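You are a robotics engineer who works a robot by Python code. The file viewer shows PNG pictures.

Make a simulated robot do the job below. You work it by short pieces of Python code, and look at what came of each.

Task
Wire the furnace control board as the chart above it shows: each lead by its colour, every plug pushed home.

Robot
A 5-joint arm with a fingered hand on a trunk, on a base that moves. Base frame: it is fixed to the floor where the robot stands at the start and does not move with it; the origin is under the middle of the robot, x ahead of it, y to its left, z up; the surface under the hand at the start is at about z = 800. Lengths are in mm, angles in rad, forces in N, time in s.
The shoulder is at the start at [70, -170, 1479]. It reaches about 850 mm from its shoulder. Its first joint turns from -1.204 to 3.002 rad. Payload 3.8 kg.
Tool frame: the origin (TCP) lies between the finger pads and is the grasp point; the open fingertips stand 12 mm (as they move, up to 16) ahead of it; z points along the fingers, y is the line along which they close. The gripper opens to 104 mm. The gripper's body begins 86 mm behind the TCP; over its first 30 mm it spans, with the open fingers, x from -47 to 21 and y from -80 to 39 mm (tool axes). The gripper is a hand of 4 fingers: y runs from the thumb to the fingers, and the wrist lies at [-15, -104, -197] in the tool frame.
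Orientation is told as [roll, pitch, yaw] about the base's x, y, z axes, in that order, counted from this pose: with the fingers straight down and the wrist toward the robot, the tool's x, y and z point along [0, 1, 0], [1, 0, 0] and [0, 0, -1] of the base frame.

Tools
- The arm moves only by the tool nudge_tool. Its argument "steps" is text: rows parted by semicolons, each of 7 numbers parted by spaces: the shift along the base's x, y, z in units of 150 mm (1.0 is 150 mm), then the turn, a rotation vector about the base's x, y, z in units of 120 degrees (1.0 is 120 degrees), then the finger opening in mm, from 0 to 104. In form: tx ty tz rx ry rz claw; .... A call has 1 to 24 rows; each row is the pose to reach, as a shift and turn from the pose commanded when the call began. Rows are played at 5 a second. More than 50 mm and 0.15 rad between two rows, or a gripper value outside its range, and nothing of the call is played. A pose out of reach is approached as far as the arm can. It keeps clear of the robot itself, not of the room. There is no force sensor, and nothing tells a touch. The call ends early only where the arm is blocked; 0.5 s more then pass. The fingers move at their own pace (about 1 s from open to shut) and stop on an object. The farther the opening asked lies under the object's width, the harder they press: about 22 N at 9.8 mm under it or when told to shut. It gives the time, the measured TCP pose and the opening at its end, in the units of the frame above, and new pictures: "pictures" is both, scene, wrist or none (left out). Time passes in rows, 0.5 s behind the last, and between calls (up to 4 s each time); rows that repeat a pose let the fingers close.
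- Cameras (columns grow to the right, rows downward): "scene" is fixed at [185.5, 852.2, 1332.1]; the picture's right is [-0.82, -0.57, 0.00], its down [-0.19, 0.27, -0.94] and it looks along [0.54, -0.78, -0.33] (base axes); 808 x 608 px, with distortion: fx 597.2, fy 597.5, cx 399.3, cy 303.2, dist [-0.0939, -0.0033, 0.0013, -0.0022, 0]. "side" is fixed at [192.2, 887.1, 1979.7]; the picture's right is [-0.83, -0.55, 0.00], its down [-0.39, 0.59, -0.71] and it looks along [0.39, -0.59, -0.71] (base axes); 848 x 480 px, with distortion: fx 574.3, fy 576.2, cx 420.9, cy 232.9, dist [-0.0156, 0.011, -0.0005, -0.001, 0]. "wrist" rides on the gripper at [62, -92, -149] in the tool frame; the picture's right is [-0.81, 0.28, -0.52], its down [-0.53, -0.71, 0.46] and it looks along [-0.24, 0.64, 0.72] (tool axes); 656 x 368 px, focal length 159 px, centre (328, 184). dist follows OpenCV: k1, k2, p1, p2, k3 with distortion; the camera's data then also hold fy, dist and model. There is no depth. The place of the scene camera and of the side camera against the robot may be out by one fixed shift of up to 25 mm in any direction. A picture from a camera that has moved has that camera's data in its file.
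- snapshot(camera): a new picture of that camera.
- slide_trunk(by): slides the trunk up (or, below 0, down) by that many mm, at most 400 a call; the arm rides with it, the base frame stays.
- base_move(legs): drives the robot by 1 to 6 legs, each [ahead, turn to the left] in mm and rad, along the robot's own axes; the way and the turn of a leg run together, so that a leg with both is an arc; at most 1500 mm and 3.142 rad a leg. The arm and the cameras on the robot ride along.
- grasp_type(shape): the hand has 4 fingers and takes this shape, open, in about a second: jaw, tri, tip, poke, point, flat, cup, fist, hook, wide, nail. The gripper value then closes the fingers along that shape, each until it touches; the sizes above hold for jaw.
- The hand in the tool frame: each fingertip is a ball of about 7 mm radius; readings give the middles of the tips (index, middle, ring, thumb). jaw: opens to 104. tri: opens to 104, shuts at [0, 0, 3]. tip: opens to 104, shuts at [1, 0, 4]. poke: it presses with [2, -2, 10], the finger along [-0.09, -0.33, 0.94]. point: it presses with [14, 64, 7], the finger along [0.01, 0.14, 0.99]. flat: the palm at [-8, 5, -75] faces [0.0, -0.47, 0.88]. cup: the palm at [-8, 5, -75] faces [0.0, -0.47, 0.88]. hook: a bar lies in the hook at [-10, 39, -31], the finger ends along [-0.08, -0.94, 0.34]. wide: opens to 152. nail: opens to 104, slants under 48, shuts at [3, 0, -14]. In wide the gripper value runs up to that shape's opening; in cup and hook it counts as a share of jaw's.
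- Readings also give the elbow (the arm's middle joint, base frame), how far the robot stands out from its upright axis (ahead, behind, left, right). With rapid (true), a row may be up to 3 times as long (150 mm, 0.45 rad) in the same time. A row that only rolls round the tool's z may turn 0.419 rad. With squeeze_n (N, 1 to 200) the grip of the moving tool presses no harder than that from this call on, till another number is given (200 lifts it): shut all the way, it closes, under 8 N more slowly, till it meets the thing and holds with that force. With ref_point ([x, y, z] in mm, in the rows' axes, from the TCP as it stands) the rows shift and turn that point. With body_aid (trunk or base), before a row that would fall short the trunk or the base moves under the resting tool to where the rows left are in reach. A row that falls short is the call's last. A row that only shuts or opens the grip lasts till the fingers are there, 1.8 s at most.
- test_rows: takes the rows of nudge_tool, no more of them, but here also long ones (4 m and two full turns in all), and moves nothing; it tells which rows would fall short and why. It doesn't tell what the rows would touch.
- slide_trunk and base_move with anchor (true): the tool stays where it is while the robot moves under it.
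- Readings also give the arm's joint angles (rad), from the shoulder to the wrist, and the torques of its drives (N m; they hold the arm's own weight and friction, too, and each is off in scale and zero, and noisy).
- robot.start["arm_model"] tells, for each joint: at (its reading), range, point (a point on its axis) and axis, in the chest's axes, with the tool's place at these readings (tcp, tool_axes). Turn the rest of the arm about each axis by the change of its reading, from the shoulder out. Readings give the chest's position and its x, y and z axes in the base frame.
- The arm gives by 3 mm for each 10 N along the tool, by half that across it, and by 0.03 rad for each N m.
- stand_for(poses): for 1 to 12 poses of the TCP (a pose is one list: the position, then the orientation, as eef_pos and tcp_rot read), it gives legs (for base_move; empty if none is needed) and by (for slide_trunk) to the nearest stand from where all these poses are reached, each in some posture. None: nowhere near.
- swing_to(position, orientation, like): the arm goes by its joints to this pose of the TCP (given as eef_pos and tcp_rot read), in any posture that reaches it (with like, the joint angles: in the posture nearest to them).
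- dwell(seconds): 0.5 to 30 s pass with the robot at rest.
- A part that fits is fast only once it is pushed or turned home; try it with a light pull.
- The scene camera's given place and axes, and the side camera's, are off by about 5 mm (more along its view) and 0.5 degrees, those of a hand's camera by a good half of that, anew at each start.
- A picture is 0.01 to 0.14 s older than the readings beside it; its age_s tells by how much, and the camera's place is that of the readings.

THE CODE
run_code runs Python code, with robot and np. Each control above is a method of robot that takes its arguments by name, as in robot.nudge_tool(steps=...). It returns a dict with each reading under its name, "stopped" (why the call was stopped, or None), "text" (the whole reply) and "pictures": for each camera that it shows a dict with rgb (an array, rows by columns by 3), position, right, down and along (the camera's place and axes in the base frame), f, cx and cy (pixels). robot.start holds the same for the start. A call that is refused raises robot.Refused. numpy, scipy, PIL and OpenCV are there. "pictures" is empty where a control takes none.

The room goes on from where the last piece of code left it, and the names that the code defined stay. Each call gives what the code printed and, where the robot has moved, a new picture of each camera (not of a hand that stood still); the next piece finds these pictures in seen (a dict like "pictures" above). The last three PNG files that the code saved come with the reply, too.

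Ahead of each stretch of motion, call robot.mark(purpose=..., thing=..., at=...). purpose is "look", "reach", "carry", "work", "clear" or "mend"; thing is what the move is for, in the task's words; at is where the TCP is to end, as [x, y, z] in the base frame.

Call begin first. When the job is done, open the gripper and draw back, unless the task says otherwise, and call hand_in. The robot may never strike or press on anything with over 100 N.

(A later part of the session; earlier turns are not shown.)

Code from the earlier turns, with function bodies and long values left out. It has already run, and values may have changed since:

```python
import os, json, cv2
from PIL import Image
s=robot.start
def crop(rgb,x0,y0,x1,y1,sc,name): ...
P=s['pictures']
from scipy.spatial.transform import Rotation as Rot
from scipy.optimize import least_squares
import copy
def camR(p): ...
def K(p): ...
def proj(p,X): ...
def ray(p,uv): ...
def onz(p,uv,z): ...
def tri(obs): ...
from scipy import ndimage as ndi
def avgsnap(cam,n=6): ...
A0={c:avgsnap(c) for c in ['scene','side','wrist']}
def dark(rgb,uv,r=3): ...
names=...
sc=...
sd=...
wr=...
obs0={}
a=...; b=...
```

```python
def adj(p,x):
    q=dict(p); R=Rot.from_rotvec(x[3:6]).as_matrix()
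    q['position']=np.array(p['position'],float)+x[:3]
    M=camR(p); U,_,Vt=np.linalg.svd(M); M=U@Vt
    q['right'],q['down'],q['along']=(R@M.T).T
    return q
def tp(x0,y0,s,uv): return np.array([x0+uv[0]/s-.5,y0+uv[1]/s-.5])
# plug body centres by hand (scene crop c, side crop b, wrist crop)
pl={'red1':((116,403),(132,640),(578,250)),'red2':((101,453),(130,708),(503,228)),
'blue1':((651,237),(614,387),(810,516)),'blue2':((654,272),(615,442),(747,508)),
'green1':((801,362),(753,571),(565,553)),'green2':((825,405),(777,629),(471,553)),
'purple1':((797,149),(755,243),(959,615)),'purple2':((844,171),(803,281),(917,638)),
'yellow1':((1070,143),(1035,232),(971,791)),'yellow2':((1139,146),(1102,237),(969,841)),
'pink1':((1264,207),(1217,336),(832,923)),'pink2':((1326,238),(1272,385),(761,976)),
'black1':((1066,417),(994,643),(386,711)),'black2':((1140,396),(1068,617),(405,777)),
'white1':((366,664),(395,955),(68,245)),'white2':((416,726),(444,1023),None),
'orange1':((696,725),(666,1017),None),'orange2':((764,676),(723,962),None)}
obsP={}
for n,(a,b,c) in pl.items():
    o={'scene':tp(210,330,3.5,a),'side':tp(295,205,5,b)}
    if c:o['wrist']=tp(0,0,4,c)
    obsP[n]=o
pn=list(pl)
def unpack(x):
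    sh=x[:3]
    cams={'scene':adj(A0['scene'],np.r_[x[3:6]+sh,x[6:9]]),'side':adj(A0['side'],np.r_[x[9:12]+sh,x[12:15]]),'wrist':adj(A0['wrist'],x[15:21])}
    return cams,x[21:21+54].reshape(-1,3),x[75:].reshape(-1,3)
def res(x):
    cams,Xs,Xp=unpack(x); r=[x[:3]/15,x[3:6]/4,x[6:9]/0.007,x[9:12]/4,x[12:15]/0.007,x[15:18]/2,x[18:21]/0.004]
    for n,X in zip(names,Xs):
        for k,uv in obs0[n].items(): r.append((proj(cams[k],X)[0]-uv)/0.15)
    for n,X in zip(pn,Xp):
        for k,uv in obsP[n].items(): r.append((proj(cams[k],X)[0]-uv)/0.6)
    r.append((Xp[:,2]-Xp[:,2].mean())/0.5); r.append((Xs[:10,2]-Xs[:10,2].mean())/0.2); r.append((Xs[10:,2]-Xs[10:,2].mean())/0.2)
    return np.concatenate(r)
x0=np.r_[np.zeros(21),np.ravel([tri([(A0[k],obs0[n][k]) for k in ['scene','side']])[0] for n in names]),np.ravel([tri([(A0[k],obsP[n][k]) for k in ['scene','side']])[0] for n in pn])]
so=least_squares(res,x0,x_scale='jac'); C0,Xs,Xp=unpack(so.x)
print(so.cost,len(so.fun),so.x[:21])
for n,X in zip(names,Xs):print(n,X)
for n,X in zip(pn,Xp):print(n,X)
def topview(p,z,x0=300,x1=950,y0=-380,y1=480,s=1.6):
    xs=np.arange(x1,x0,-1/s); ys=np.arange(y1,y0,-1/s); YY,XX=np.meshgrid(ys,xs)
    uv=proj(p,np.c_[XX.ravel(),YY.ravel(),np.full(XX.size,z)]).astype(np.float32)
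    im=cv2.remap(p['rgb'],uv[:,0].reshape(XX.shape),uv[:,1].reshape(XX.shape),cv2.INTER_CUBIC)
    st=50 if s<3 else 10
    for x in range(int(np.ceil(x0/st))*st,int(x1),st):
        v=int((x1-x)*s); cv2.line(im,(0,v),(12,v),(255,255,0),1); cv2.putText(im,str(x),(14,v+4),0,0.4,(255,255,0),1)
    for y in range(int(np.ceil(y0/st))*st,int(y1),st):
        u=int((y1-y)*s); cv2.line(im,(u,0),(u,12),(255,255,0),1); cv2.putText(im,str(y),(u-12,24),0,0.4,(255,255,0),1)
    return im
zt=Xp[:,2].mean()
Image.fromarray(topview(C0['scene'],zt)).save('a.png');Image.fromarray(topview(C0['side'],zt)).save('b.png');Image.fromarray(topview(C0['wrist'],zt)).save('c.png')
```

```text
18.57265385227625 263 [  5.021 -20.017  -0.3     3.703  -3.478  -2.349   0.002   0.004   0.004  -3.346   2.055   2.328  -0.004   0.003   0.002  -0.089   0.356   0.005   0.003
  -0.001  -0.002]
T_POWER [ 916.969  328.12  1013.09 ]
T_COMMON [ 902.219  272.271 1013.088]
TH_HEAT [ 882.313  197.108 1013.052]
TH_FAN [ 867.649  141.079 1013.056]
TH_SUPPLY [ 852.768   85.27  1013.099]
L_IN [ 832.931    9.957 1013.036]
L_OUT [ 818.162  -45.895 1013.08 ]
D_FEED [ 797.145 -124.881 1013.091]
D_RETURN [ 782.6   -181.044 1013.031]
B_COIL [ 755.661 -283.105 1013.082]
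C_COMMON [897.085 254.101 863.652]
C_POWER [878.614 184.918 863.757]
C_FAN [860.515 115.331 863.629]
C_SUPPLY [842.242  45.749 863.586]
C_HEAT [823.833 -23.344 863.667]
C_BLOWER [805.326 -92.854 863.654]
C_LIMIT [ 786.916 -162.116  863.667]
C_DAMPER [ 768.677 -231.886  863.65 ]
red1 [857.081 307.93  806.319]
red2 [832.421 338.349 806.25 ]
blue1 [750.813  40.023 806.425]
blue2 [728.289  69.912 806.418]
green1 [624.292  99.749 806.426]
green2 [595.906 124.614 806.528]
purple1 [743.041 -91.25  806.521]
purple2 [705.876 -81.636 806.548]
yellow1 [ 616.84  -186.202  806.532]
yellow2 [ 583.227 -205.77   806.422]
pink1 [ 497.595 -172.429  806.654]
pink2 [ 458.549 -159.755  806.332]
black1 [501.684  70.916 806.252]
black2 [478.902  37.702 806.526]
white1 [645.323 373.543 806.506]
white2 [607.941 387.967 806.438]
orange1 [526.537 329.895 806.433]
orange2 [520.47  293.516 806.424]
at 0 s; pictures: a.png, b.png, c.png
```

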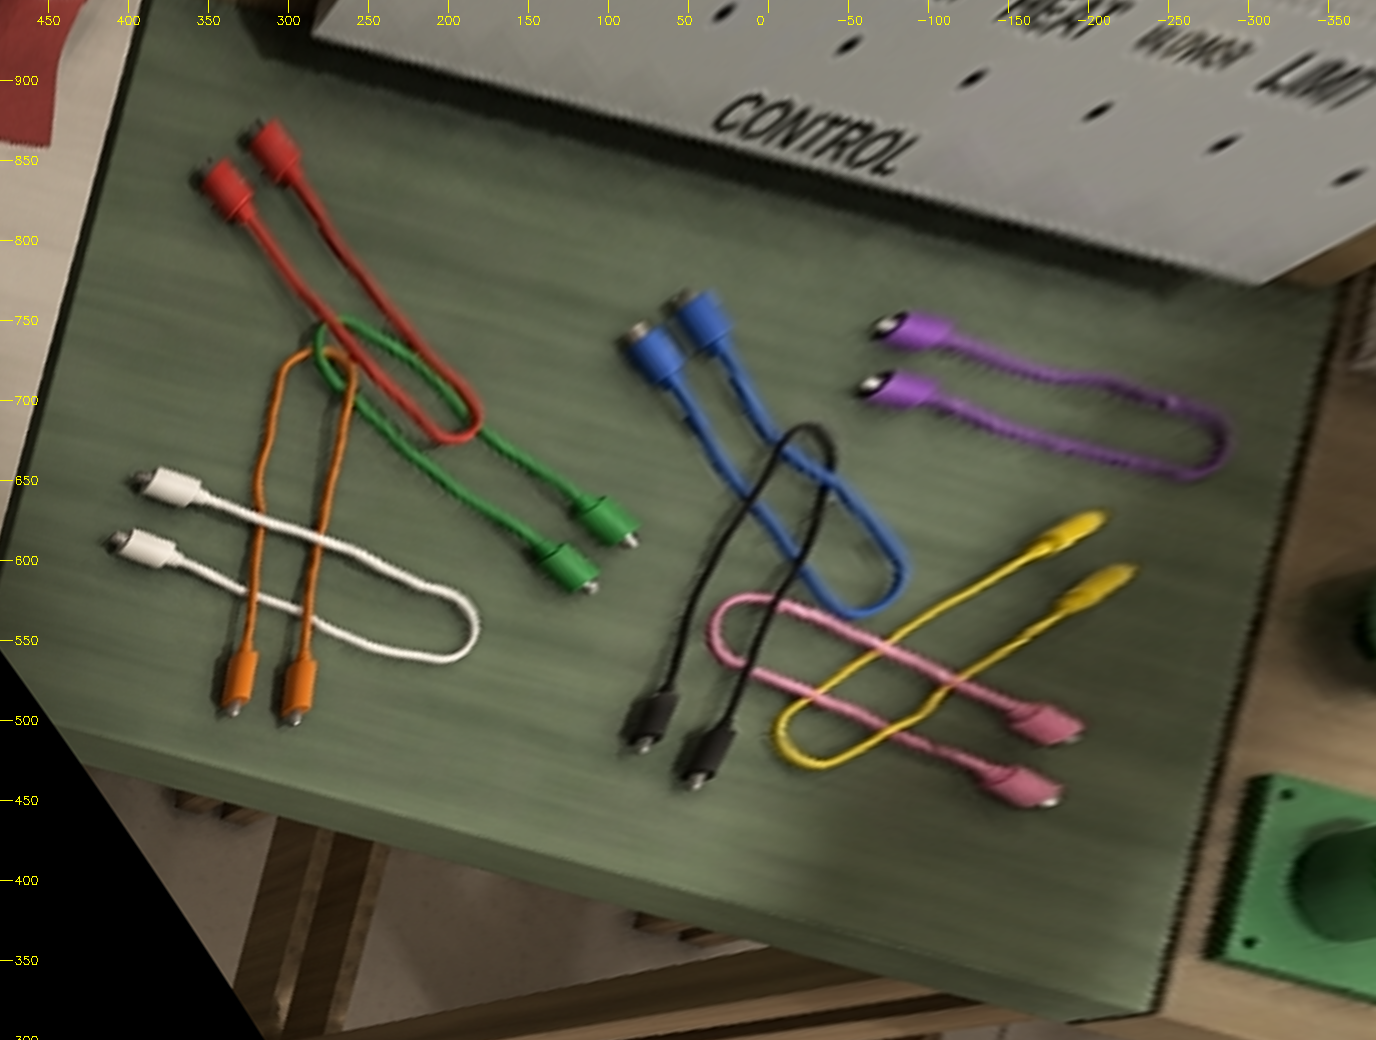

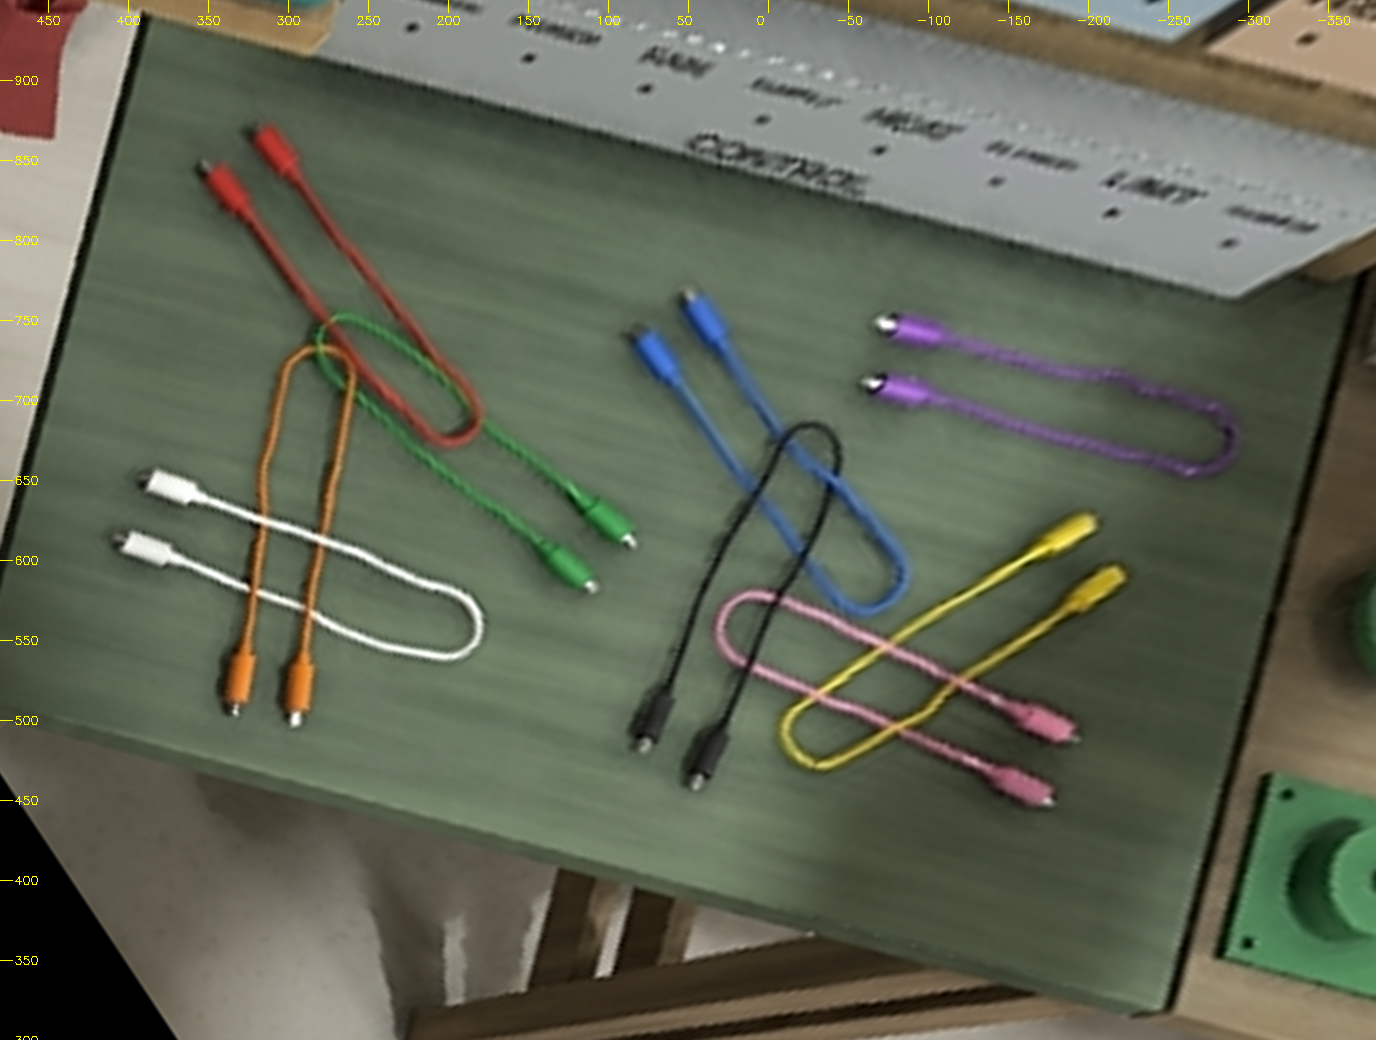

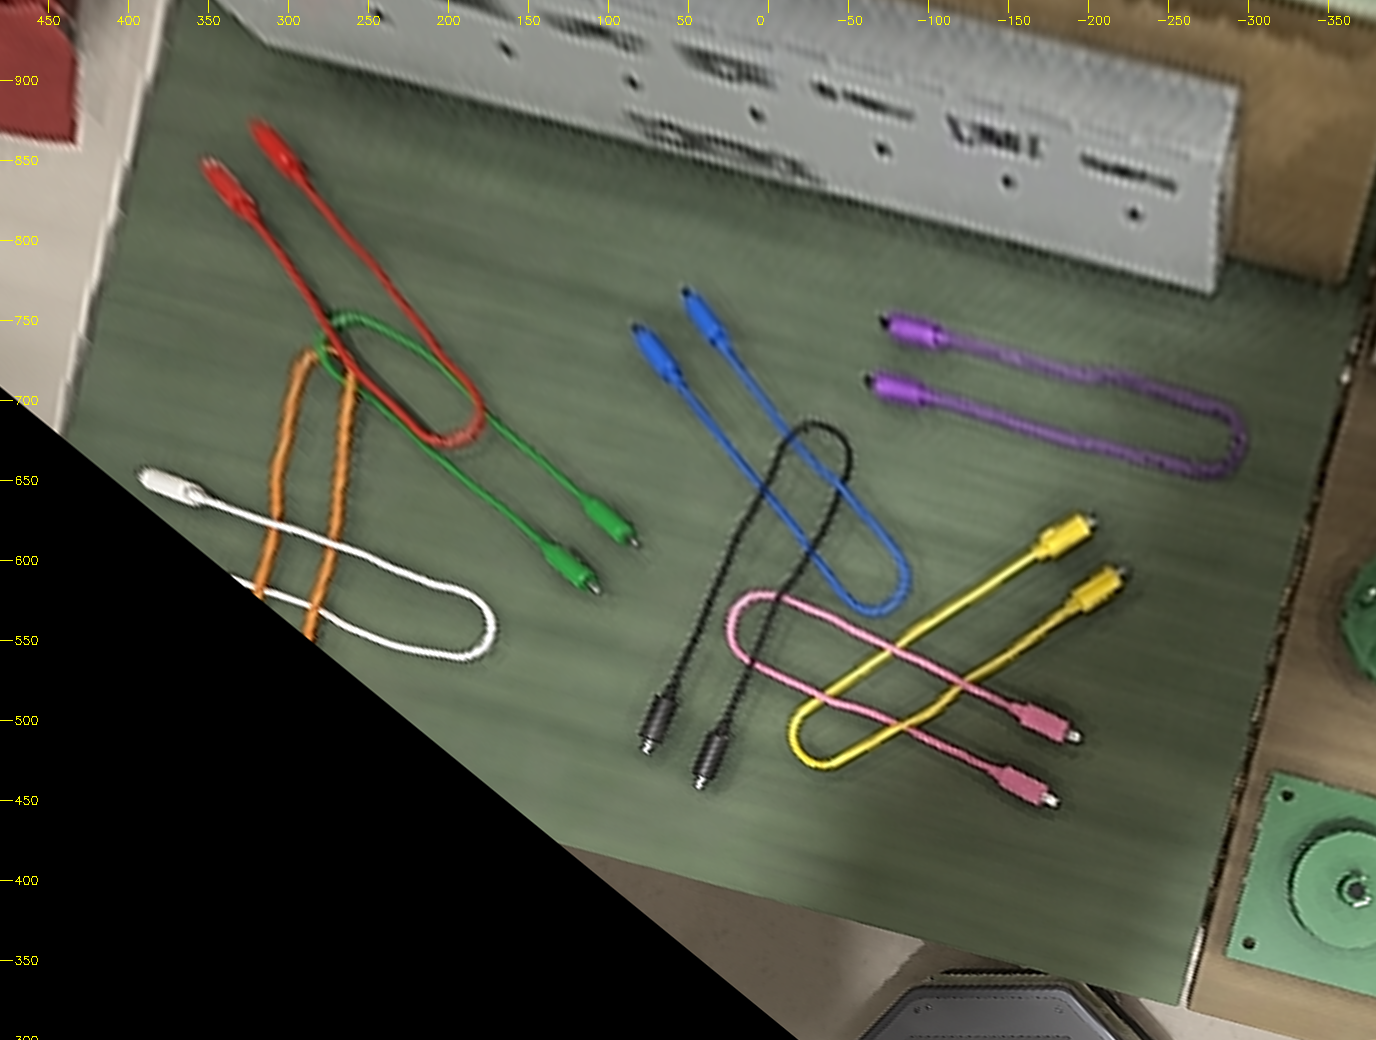

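```python
AM=robot.start['arm_model']; JI=[0,1,3,5,6]
Q0=np.array(AM['at'])[JI]; PT=np.array(AM['point'])[JI]; AX=np.array(AM['axis'])[JI]; AX/=np.linalg.norm(AX,axis=1,keepdims=True)
RNG=np.array(AM['range'])[JI]; TCP0=np.array(AM['tcp']); RT0=Rot.from_matrix(np.array(AM['tool_axes']).T).as_matrix()
def rotm(ax,t):
    Kx=np.array([[0,-ax[2],ax[1]],[ax[2],0,-ax[0]],[-ax[1],ax[0],0]]); return np.eye(3)+np.sin(t)*Kx+(1-np.cos(t))*Kx@Kx
def fkc(q,full=False):
    R=np.eye(3);t=np.zeros(3); pts=[];axs=[]
    for i in range(5):
        pts.append(R@PT[i]+t); axs.append(R@AX[i])
        Ri=rotm(AX[i],q[i]-Q0[i]); t=R@(PT[i]-Ri@PT[i])+t; R=R@Ri
    if full: return R@TCP0+t,R@RT0,np.array(pts),np.array(axs)
    return R@TCP0+t,R@RT0
for q in [np.zeros(5),[0,1.57,0,0,0],[0,0,1.57,0,0],[1.57,0,0,0,0]]:
    p,R,pts,axs=fkc(np.array(q,float),True); print(q,'\n',p,'\n',pts,'\n',axs,'\n',R)
print('wrist in tool',RT0.T@(PT[3]-TCP0),'roll axis',RT0.T@AX[4], 'p7', RT0.T@(PT[4]-TCP0))
# board frame
dv=np.linalg.svd(Xs[:10,:2]-Xs[:10,:2].mean(0))[2][0]; dv*=np.sign(dv[1]); BV=np.r_[dv,0]; BU=np.array([BV[1],-BV[0],0]); BZ=np.array([0,0,1.]); RB=np.c_[BU,BV,BZ]
print(np.degrees(np.arctan2(BU[1],BU[0])))
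for n,X in zip(names,Xs):print(n,X@RB)
def t2(a,b):
    X,r=tri([(C0['scene'],np.array(a,float)),(C0['side'],np.array(b,float))]); return X@RB,np.ravel(r)
print('shelf corner top',t2((203,265),(308,311)))
print('bin corner',t2((192,227),(299,296)))
print('board top right',t2((489,204),(489,116)))
print('blower top right front',t2((500,216),(497,131)))
print('blower top left back',t2((451,221),(457,141)))
print('control top right front',t2((477,297),(476,188)))
print('control bottom right front',t2((475,335),(475,211)))
print('box corner',t2((415,137),(434,88)),t2((534,131),(535,44)))
print('chart',t2((142,38),(217,79)),t2((165,228),(248,199)))
print('table corner',t2((676,402),(611,283)))
crop(A0['side']['rgb'],500,0,848,480,2.5,'a.png')
crop(A0['scene']['rgb'],560,0,808,230,5,'b.png')
crop(A0['wrist']['rgb'],280,120,480,300,6,'c.png')
```

```text
[0. 0. 0. 0. 0.] 
 [  34.863 -154.438 -843.359] 
 [[  69.9   -100.1      0.1  ]
 [  69.911 -169.2      0.106]
 [  99.618 -169.258 -339.465]
 [  70.066 -169.313 -622.972]
 [  70.067 -169.345 -677.952]] 
 [[ 0. -1.  0.]
 [-1.  0. -0.]
 [-0. -1.  0.]
 [-0. -1.  0.]
 [ 0. -0. -1.]] 
 [[-0.     0.799 -0.602]
 [ 1.    -0.    -0.   ]
 [-0.    -0.602 -0.799]]
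[0, 1.57, 0, 0, 0] 
 [   34.725 -1012.647   -15.331] 
 [[  69.9   -100.1      0.1  ]
 [  69.911 -169.2      0.106]
 [  99.562 -508.775   -0.104]
 [  69.963 -792.278   -0.278]
 [  69.955 -847.258   -0.29 ]] 
 [[ 0.    -1.     0.   ]
 [-1.     0.    -0.   ]
 [-0.    -0.001  1.   ]
 [-0.    -0.001  1.   ]
 [-0.    -1.    -0.001]] 
 [[ 0.     0.799 -0.602]
 [ 0.001 -0.602 -0.799]
 [-1.    -0.    -0.001]]
[0, 0, 1.57, 0, 0] 
 [ 603.458 -154.372 -404.626] 
 [[  69.9   -100.1      0.1  ]
 [  69.911 -169.2      0.106]
 [  99.618 -169.258 -339.465]
 [ 383.102 -169.273 -369.243]
 [ 438.082 -169.296 -369.286]] 
 [[ 0.    -1.     0.   ]
 [-1.     0.    -0.   ]
 [-0.    -1.     0.   ]
 [-0.    -1.     0.   ]
 [ 1.    -0.    -0.001]] 
 [[ 0.     0.602  0.798]
 [ 1.     0.    -0.   ]
 [-0.     0.798 -0.602]]
[1.57, 0, 0, 0, 0] 
 [ 913.342 -154.277  -35.598] 
 [[  69.9   -100.1      0.1  ]
 [  69.908 -169.2      0.125]
 [ 409.502 -169.185   29.562]
 [ 692.986 -169.188   -0.217]
 [ 747.966 -169.209   -0.26 ]] 
 [[ 0.    -1.     0.   ]
 [-0.001 -0.    -1.   ]
 [-0.    -1.     0.   ]
 [-0.    -1.     0.   ]
 [ 1.    -0.    -0.001]] 
 [[-0.     0.602  0.798]
 [ 1.     0.    -0.   ]
 [-0.     0.798 -0.602]]
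wrist in tool [ -14.949 -104.521 -197.185] roll axis [-0.     0.602  0.799] p7 [ -14.939  -71.417 -153.288]
-14.789536001129633
T_POWER [ 802.831  551.324 1013.09 ]
T_COMMON [ 802.826  493.56  1013.088]
TH_HEAT [ 802.766  415.805 1013.052]
TH_FAN [ 802.891  357.889 1013.056]
TH_SUPPLY [ 802.749  300.13  1013.099]
L_IN [ 802.794  222.249 1013.036]
L_OUT [ 802.772  164.477 1013.08 ]
D_FEED [ 802.614   82.743 1013.091]
D_RETURN [ 802.888   24.727 1013.031]
B_COIL [ 802.894  -80.828 1013.082]
C_COMMON [802.5   474.681 863.652]
C_POWER [802.302 403.075 863.757]
C_FAN [802.566 331.173 863.629]
C_SUPPLY [802.661 259.232 863.586]
C_HEAT [802.499 187.729 863.667]
C_BLOWER [802.348 115.797 863.654]
C_LIMIT [802.229  44.13  863.667]
C_DAMPER [802.405 -27.984 863.65 ]
shelf corner top (array([ 569.094,  618.85 , 1158.417]), array([-0.116,  0.016,  0.066, -0.021]))
bin corner (array([ 576.913,  624.584, 1198.685]), array([-1.235,  0.151,  0.702, -0.223]))
board top right (array([ 845.983, -147.921, 1098.29 ]), array([-0.121, -0.001,  0.097,  0.005]))
blower top right front (array([ 799.137, -132.061, 1080.68 ]), array([-0.012, -0.   ,  0.01 ,  0.001]))
blower top left back (array([ 840.103,  -22.507, 1077.242]), array([-0.668,  0.003,  0.521,  0.01 ]))
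control top right front (array([803.316, -73.758, 908.661]), array([-0.344, -0.007,  0.26 ,  0.014]))
control bottom right front (array([802.262, -74.94 , 819.108]), array([ 0.527,  0.01 , -0.392, -0.02 ]))
box corner (array([ 870.458,   45.371, 1248.923]), array([ 2.147, -0.088, -1.732,  0.062])) (array([ 856.45 , -314.003, 1250.597]), array([ 1.803, -0.012, -1.543, -0.097]))
chart (array([ 957.203,  528.   , 1417.216]), array([ 0.984, -0.061, -0.758,  0.189])) (array([ 947.759,  530.877, 1123.01 ]), array([-1.464,  0.19 ,  1.019, -0.306]))
table corner (array([ 374.542, -169.945,  793.065]), array([ 0.457,  0.091, -0.302, -0.104]))
at 0 s; pictures: a.png, b.png, c.png
```

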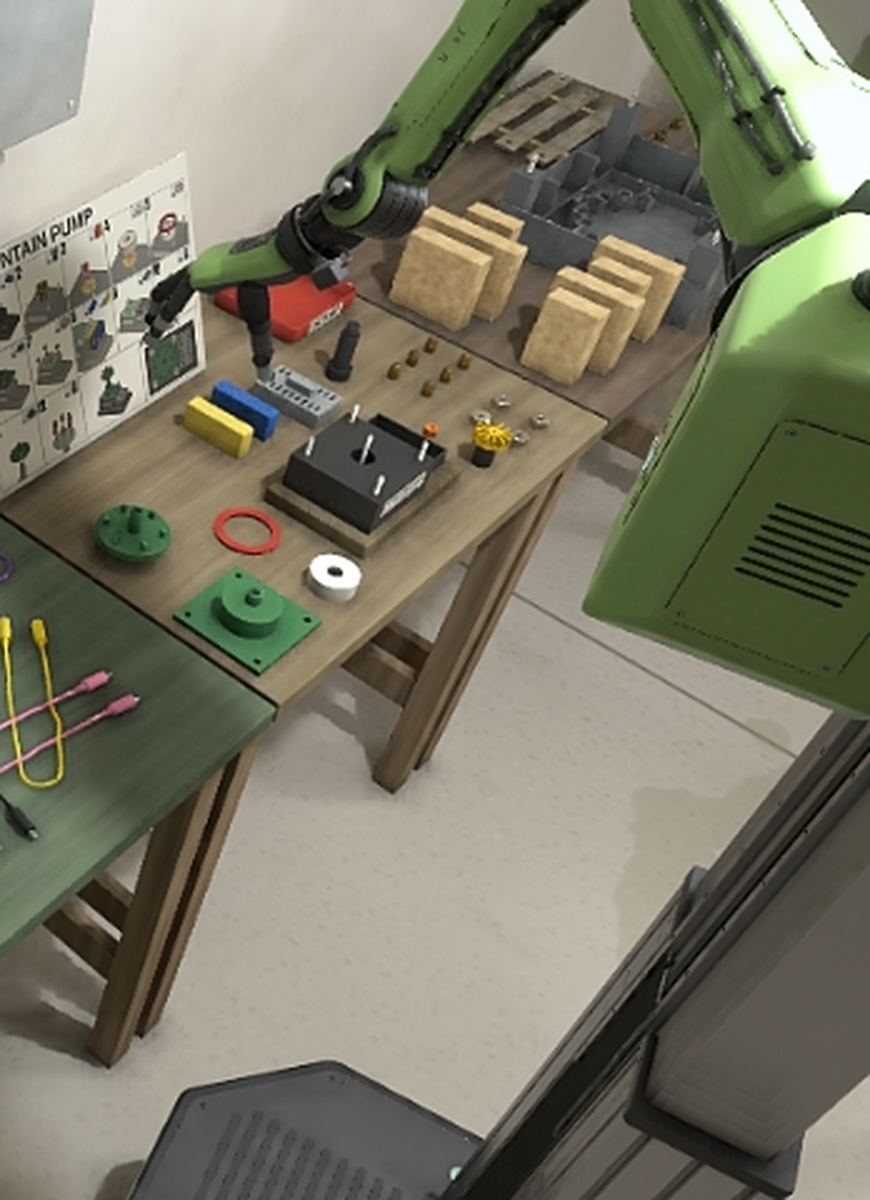

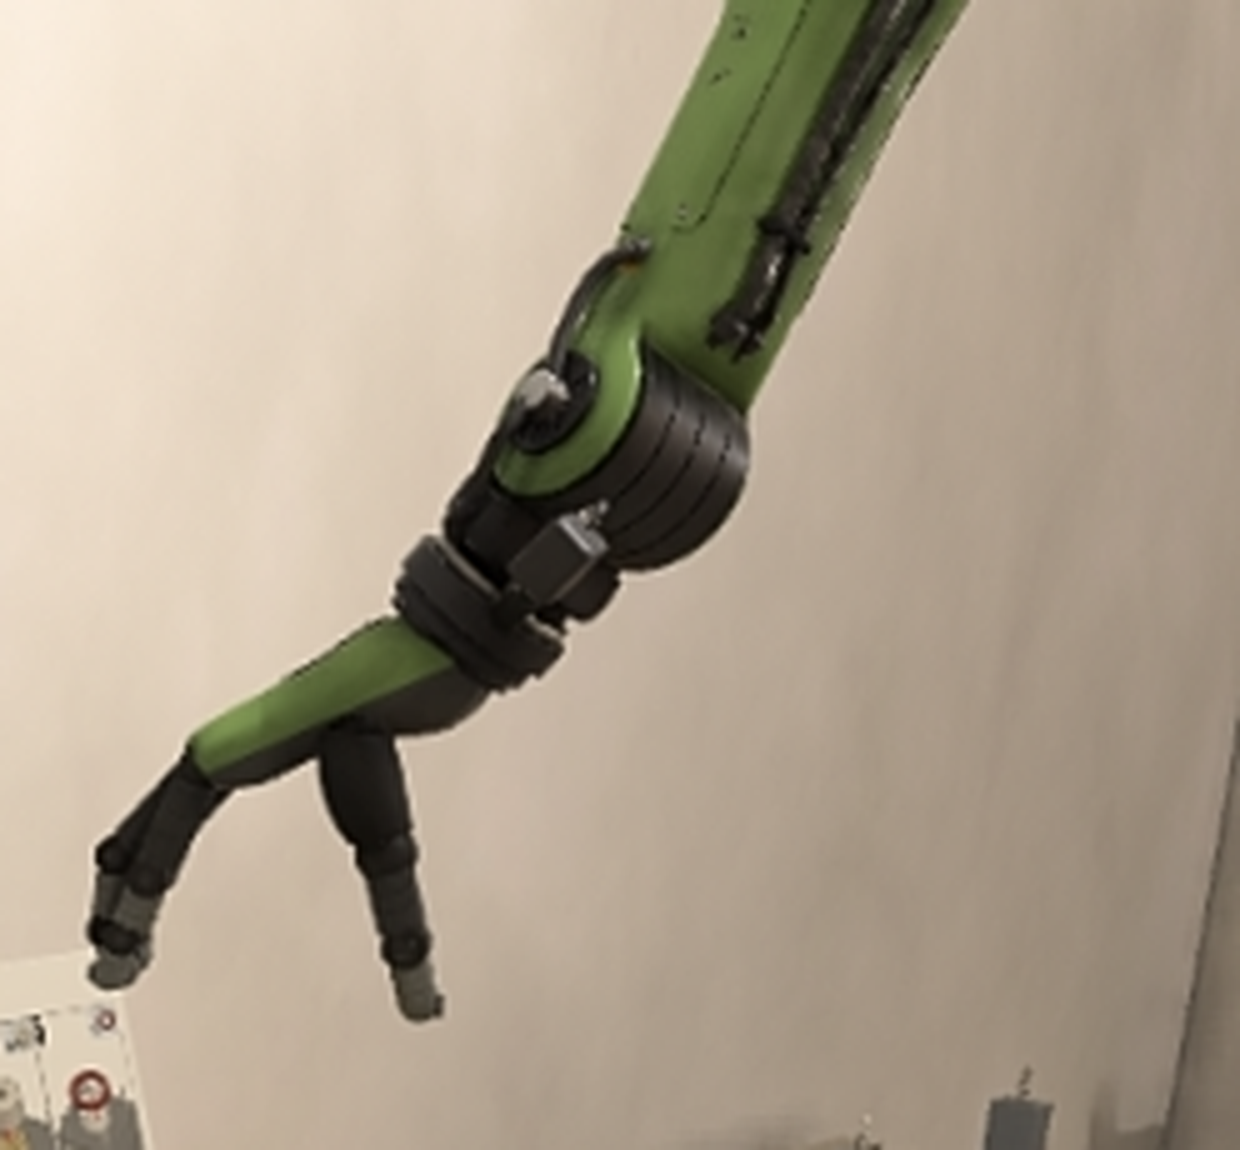

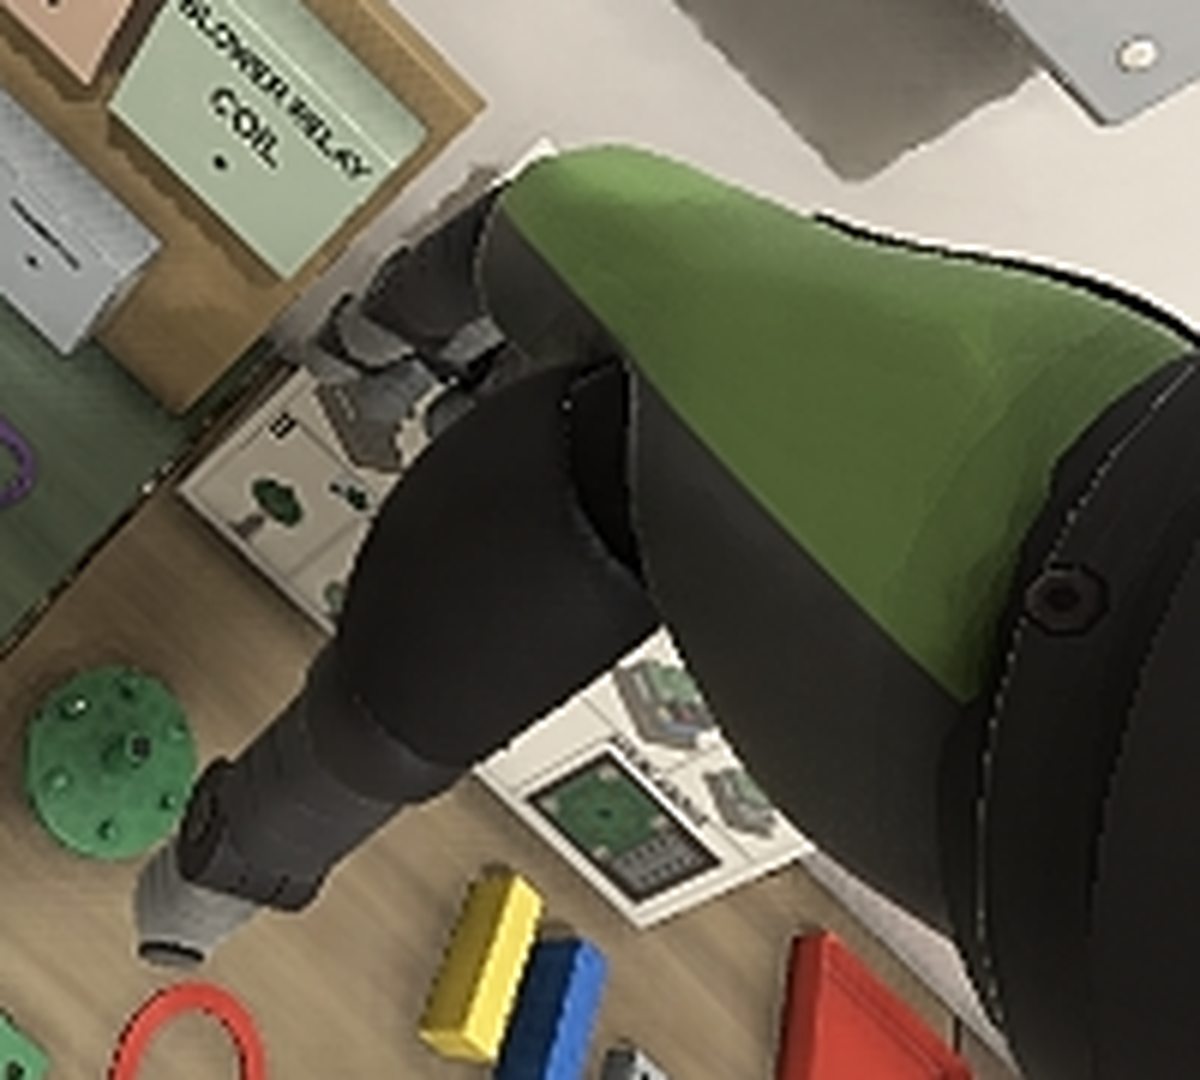

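```python
_,RZ0,PZ,AZ=fkc(np.zeros(5),True)
SH=np.array([69.911,-169.2,0.106]); WT=RT0.T@(PT[3]-TCP0); AT=RT0.T@AX[4]
UA=(PZ[2]-SH)[[0,2]]; FA=(PZ[3]-PZ[2])[[0,2]]; L1=np.linalg.norm(UA); L2=np.linalg.norm(FA)
al1=np.arctan2(UA[0],-UA[1]); al2=np.arctan2(FA[0],-FA[1])
def Ry_(t): # rotation about -y
    c,s=np.cos(t),np.sin(t);o=np.zeros_like(t);i=o+1
    return np.stack([np.stack([c,o,-s],-1),np.stack([o,i,o],-1),np.stack([s,o,c],-1)],-2)
def Rx_(t):
    c,s=np.cos(t),np.sin(t);o=np.zeros_like(t);i=o+1
    return np.stack([np.stack([i,o,o],-1),np.stack([o,c,s],-1),np.stack([o,-s,c],-1)],-2)
def Rz(t):
    t=np.asarray(t,float);c,s=np.cos(t),np.sin(t);o=np.zeros_like(t);i=o+1
    return np.stack([np.stack([c,-s,o],-1),np.stack([s,c,o],-1),np.stack([o,o,i],-1)],-2)
def ika(p,R,br):
    # p (...,3), R(...,3,3) in chest frame -> q(...,5), out-of-plane residual, elbow, wrist
    W=p+R@WT-SH; d=np.linalg.norm(W,axis=-1)
    with np.errstate(invalid='ignore'):
        e=np.arccos((d*d-L1*L1-L2*L2)/(2*L1*L2)); q4=e+al1-al2
        fx=UA[0]+L2*np.sin(al2+q4); dn=-UA[1]+L2*np.cos(al2+q4)
        q2=np.arcsin(-W[...,1]/dn)
    if br: q2=np.pi-q2
    q1=np.arctan2(W[...,0],-W[...,2])-np.arctan2(fx,dn*np.cos(q2)); q1=(q1+2.2)%(2*np.pi)-2.2
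    R2=Ry_(q1)@Rx_(q2); M=np.swapaxes(R2,-1,-2)@R; a=M@AT
    q6=(np.arctan2(a[...,0],-a[...,2])-q4+np.pi)%(2*np.pi)-np.pi
    N=np.swapaxes(Ry_(q4+q6),-1,-2)@M@RZ0.T
    q7=-np.arctan2(N[...,1,0]-N[...,0,1],N[...,0,0]+N[...,1,1])
    return np.stack([q1,q2,q4,q6,q7],-1),np.arcsin(a[...,1]),SH+R2@np.array([UA[0],0,UA[1]]),W+SH
print(ika(TCP0,RT0,1))
def marg(q): return np.minimum(q-RNG[:,0],RNG[:,1]-q).min(-1)
def toolR(yaw,a,phi=0.):
    # plug axis horizontal at heading yaw; tilt a; roll phi about the plug axis (phi>0: hand leans to the right)
    yaw,a,phi=np.broadcast_arrays(*[np.asarray(v,float) for v in (yaw,a,phi)])
    c,s=np.cos(a),np.sin(a);o=np.zeros_like(a)
    B=np.stack([np.stack([c,o,s],-1),np.stack([o,o-1,o],-1),np.stack([s,o,-c],-1)],-1)
    return Rz(yaw)@Rx_(-phi)@B
print(toolR(0,0.6,0)@WT,toolR(0,0.6,0.6)@WT)
D=np.radians
def tochest(p,R,base,h):
    Rb=Rz(base[2]); pc=(p-np.array([base[0],base[1],0]))@Rb
    pc=pc-np.asarray(h)[...,None]*np.array([0,0,1.]); return pc,Rb.T@R
SB={n:X@RB for n,X in zip(names,Xs)}
def ins_sols(s,base,h,a=D(35)):
    ph=D(np.arange(-40,130,1.)); R=toolR(0,a,ph); p=np.tile(s-np.array([25,0,0]),(len(ph),1)); pc,Rc=tochest(p,R,base,h); out=[]
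    for br in (0,1):
        q,r,_,_=ika(pc,Rc,br)
        for i in np.where((r[:-1]*r[1:]<0))[0]:
            if marg(q[i])>0.03: out.append((round(np.degrees(ph[i])),q[i].round(2).tolist()))
    return out
for base in [(50,450,0),(50,450,D(30)),(50,300,D(45))]:
  print(base)
  for h in (1150,1300,1450):
    for n in ['T_POWER','L_IN','B_COIL','C_COMMON','C_HEAT','C_DAMPER']:
        print(h,n,ins_sols(SB[n],base,h))
```

```text
(array([-0.925,  2.407,  2.004, -0.433,  2.406]), np.float64(0.00037850056106644904), array([ 288.919, -396.929,  128.035]), array([ 396.7, -335.1, -128.5]))
[-123.677  104.521  154.303] [-123.677   -0.861  186.369]
(50, 450, 0)
1150 T_POWER []
1150 L_IN [(35, [1.08, 0.13, 1.27, -1.87, 1.83])]
1150 B_COIL [(18, [1.37, 0.54, 0.52, -1.3, 1.36])]
1150 C_COMMON [(57, [0.83, -0.25, 1.13, -1.47, 2.17])]
1150 C_HEAT [(31, [0.83, 0.18, 1.2, -1.54, 1.82])]
1150 C_DAMPER [(15, [0.96, 0.46, 0.8, -1.19, 1.55])]
1300 T_POWER [(64, [0.86, -0.35, 1.0, -1.33, 2.27])]
1300 L_IN [(34, [0.83, 0.12, 1.22, -1.56, 1.86])]
1300 B_COIL [(14, [1.12, 0.51, 0.46, -0.99, 1.45])]
1300 C_COMMON [(56, [0.79, -0.22, 0.68, -0.98, 2.14])]
1300 C_HEAT [(32, [0.75, 0.16, 0.83, -1.09, 1.84])]
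1300 C_DAMPER []
1450 T_POWER []
1450 L_IN [(35, [0.74, 0.11, 0.85, -1.11, 1.88])]
1450 B_COIL []
1450 C_COMMON []
1450 C_HEAT []
1450 C_DAMPER []
(50, 450, np.float64(0.5235987755982988))
1150 T_POWER []
1150 L_IN [(120, [-0.3, 1.48, 1.11, 1.01, -1.51])]
1150 B_COIL []
1150 C_COMMON [(36, [0.63, 0.31, 1.56, -1.8, 2.32])]
1150 C_HEAT [(0, [0.31, 0.84, 1.6, -1.71, 2.12]), (74, [-0.83, 1.78, 1.19, 0.56, -1.81])]
1150 C_DAMPER [(-22, [-0.02, 1.16, 1.28, -1.28, 2.2])]
1300 T_POWER [(45, [0.69, 0.19, 1.48, -1.72, 2.41])]
1300 L_IN [(5, [0.36, 0.78, 1.62, -1.75, 2.13]), (74, [-0.83, 1.82, 1.29, 0.45, -1.77])]
1300 B_COIL [(-24, [-0.04, 1.19, 1.12, -1.12, 2.2])]
1300 C_COMMON [(39, [0.47, 0.28, 1.28, -1.36, 2.4])]
1300 C_HEAT [(9, [0.22, 0.71, 1.29, -1.3, 2.26])]
1300 C_DAMPER [(-5, [0.18, 0.92, 0.8, -0.84, 2.17])]
1450 T_POWER [(47, [0.54, 0.17, 1.18, -1.27, 2.46])]
1450 L_IN [(12, [0.25, 0.65, 1.31, -1.34, 2.27])]
1450 B_COIL [(-5, [0.38, 0.93, 0.42, -0.58, 2.01])]
1450 C_COMMON [(43, [0.61, 0.22, 0.49, -0.67, 2.4])]
1450 C_HEAT [(20, [0.46, 0.55, 0.45, -0.61, 2.22])]
1450 C_DAMPER []
(50, 300, np.float64(0.7853981633974483))
1150 T_POWER [(50, [1.0, 0.28, 1.42, -1.96, 2.58])]
1150 L_IN []
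1150 B_COIL []
1150 C_COMMON [(39, [0.66, 0.37, 1.48, -1.8, 2.56])]
1150 C_HEAT [(-1, [0.22, 0.9, 1.7, -1.95, 2.34])]
1150 C_DAMPER [(-35, [-0.38, 1.27, 1.52, -1.72, 2.51]), (88, [-0.73, 1.37, 0.47, 1.23, -1.9])]
1300 T_POWER [(49, [0.73, 0.26, 1.35, -1.65, 2.65])]
1300 L_IN [(4, [0.29, 0.82, 1.69, -1.96, 2.34])]
1300 B_COIL [(72, [-0.91, 1.44, 0.41, 1.15, -1.97])]
1300 C_COMMON [(42, [0.5, 0.33, 1.21, -1.35, 2.64])]
1300 C_HEAT [(8, [0.1, 0.74, 1.42, -1.53, 2.52])]
1300 C_DAMPER [(-13, [-0.23, 1.0, 1.21, -1.29, 2.59])]
1450 T_POWER [(51, [0.61, 0.23, 1.03, -1.2, 2.7])]
1450 L_IN [(12, [0.16, 0.69, 1.42, -1.54, 2.53])]
1450 B_COIL [(-16, [-0.28, 1.03, 1.09, -1.17, 2.6])]
1450 C_COMMON []
1450 C_HEAT [(21, [0.2, 0.59, 0.84, -0.91, 2.58])]
1450 C_DAMPER []
at 0 s; pictures: none, as the robot has not moved
```

```python
def pickmap(yaw,a,hs=np.arange(1050,1490,15.)):
    xs=np.arange(800,-301,-20.); ys=np.arange(300,-901,-20.)
    XX,YY,HH=np.meshgrid(xs,ys,hs,indexing='ij'); p=np.stack([XX,YY,807-HH],-1); R=toolR(yaw,a)
    im=np.zeros(XX.shape[:2]+(3,),np.uint8)+30
    for br in (0,1):
        q,r,el,W=ika(p,np.broadcast_to(R,p.shape[:-1]+(3,3)),br)
        ok=(np.abs(r)<0.05)&(marg(q)>0.03)&(el[...,2]+HH>900)
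        m=ok.any(-1); hm=(ok*HH).sum(-1)/np.maximum(ok.sum(-1),1)
        im[m,br]=(80+175*(hm[m]-1050)/440).astype(np.uint8)
    im[40,15]=255; im[:, 15,2]=120; im[40,:,2]=120; im[20,:,2]=90; im[:,40,2]=90
    im=cv2.resize(im,None,fx=4,fy=4,interpolation=cv2.INTER_NEAREST); cv2.putText(im,'%d a%d'%(round(np.degrees(yaw)),round(np.degrees(a))),(3,14),0,0.5,(255,255,255),1)
    return np.pad(im,((1,1),(1,1),(0,0)),constant_values=200)
for nm,a in [('a.png',35),('b.png',25),('c.png',145)]:
    ims=[pickmap(D(y),D(a)) for y in range(-180,180,15)]
    Image.fromarray(np.vstack([np.hstack(ims[i*6:i*6+6]) for i in range(4)])).save(nm)
```

```text
at 0 s; pictures: a.png, b.png, c.png
```

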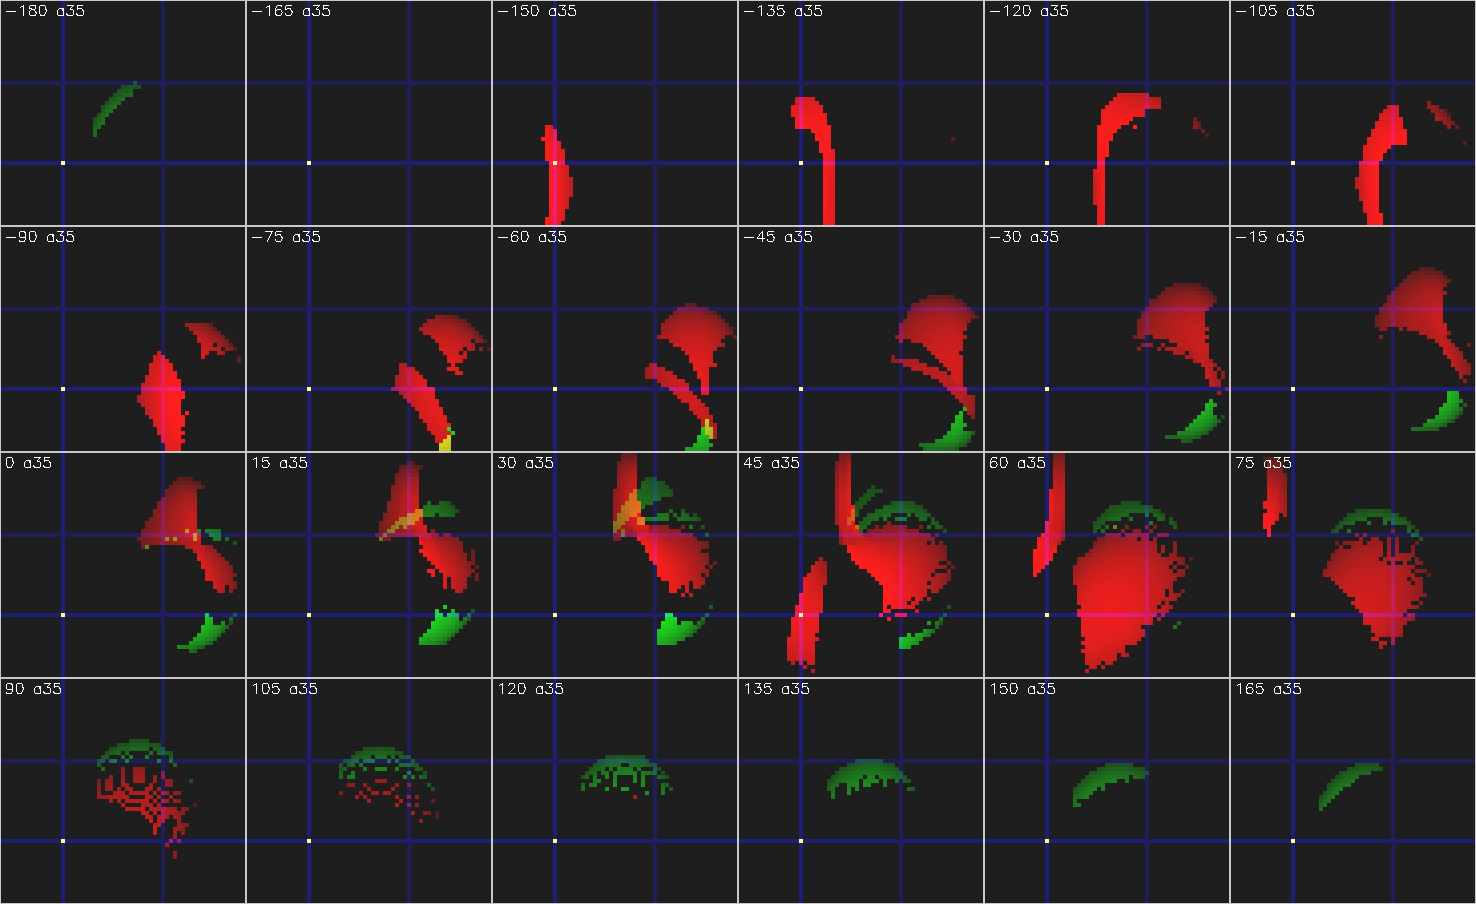

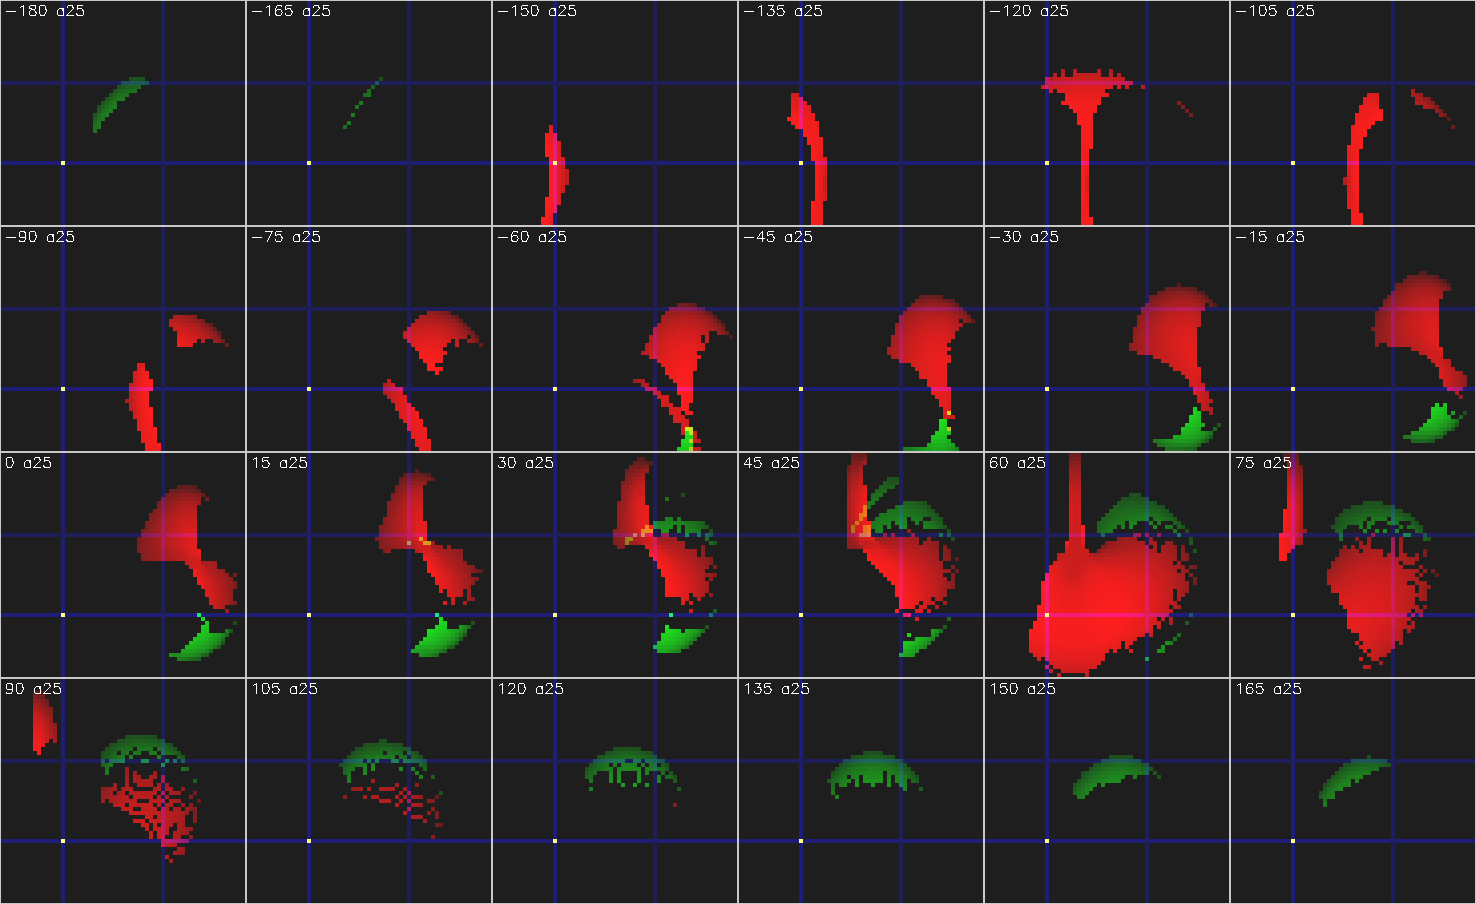

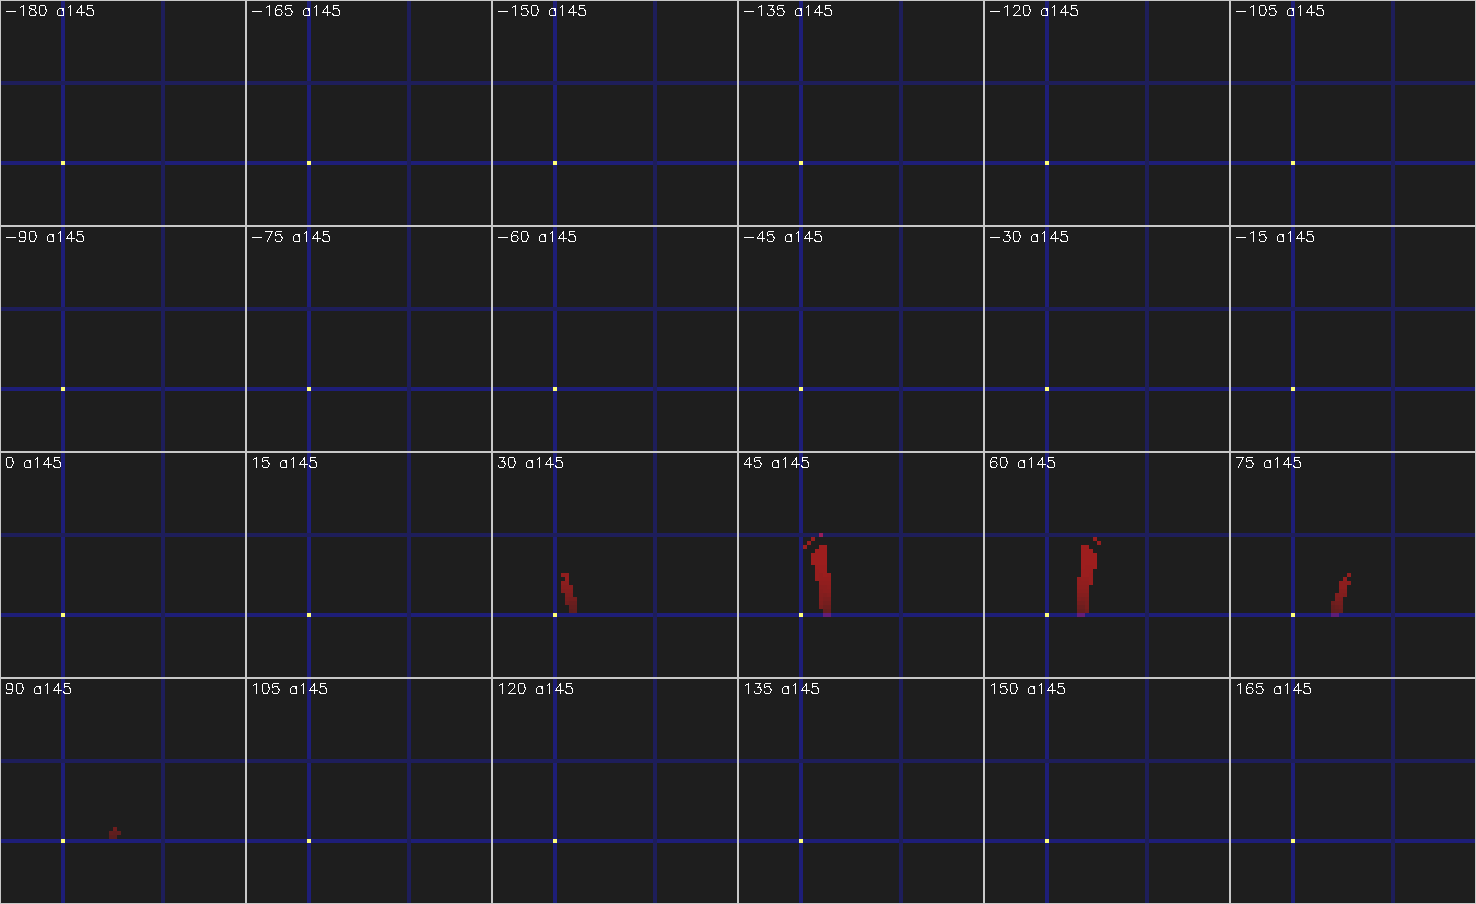

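```python
crop(A0['wrist']['rgb'],0,260,220,368,6,'a.png')
crop(A0['side']['rgb'],440,280,848,480,3.5,'b.png')
crop(A0['scene']['rgb'],400,380,808,608,3.5,'c.png')
def ony(p,uv,y):
    d=ray(p,uv)[0]; return p['position']+d*(y-p['position'][1])/d[1]
for y in (100,130,160): print('chest low corner',ony(C0['side'],(734,245),y),ony(C0['side'],(848,286),y),ony(C0['side'],(800,94),y))
for z in (150,200,250,300,350): print(z,onz(C0['side'],[(575,437),(632,426),(552,480),(692,457)],z)[:,:2].round(0).tolist(), onz(C0['wrist'],[(100,295),(155,318),(160,366),(0,327)],z)[:,:2].round(0).tolist())
print('leg foot',onz(C0['side'],[(544,426),(560,414),(656,316)],0)@RB)
```

```text
chest low corner [ 129.298  100.    1358.709] [ -23.876  100.    1363.868] [ 146.692  100.    1613.074]
chest low corner [ 131.817  130.    1383.01 ] [ -15.383  130.    1387.967] [ 148.532  130.    1627.453]
chest low corner [ 134.336  160.    1407.311] [  -6.889  160.    1412.067] [ 150.373  160.    1641.832]
150 [[244.0, -156.0], [98.0, -301.0], [248.0, 18.0], [-103.0, -305.0]] [[248.0, 99.0], [231.0, -124.0], [110.0, -252.0], [113.0, 243.0]]
200 [[243.0, -128.0], [100.0, -269.0], [247.0, 41.0], [-95.0, -273.0]] [[255.0, 84.0], [239.0, -129.0], [123.0, -252.0], [126.0, 222.0]]
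250 [[241.0, -100.0], [103.0, -237.0], [245.0, 65.0], [-87.0, -241.0]] [[262.0, 68.0], [246.0, -135.0], [136.0, -253.0], [138.0, 200.0]]
300 [[240.0, -72.0], [105.0, -205.0], [244.0, 88.0], [-79.0, -209.0]] [[269.0, 53.0], [254.0, -141.0], [149.0, -253.0], [151.0, 178.0]]
350 [[239.0, -44.0], [108.0, -173.0], [243.0, 111.0], [-71.0, -177.0]] [[276.0, 37.0], [262.0, -147.0], [162.0, -253.0], [164.0, 156.0]]
leg foot [[ 403.663 -117.402    0.   ]
 [ 394.723 -199.124    0.   ]
 [ 407.635 -868.41     0.   ]]
at 0 s; pictures: a.png, b.png, c.png
```

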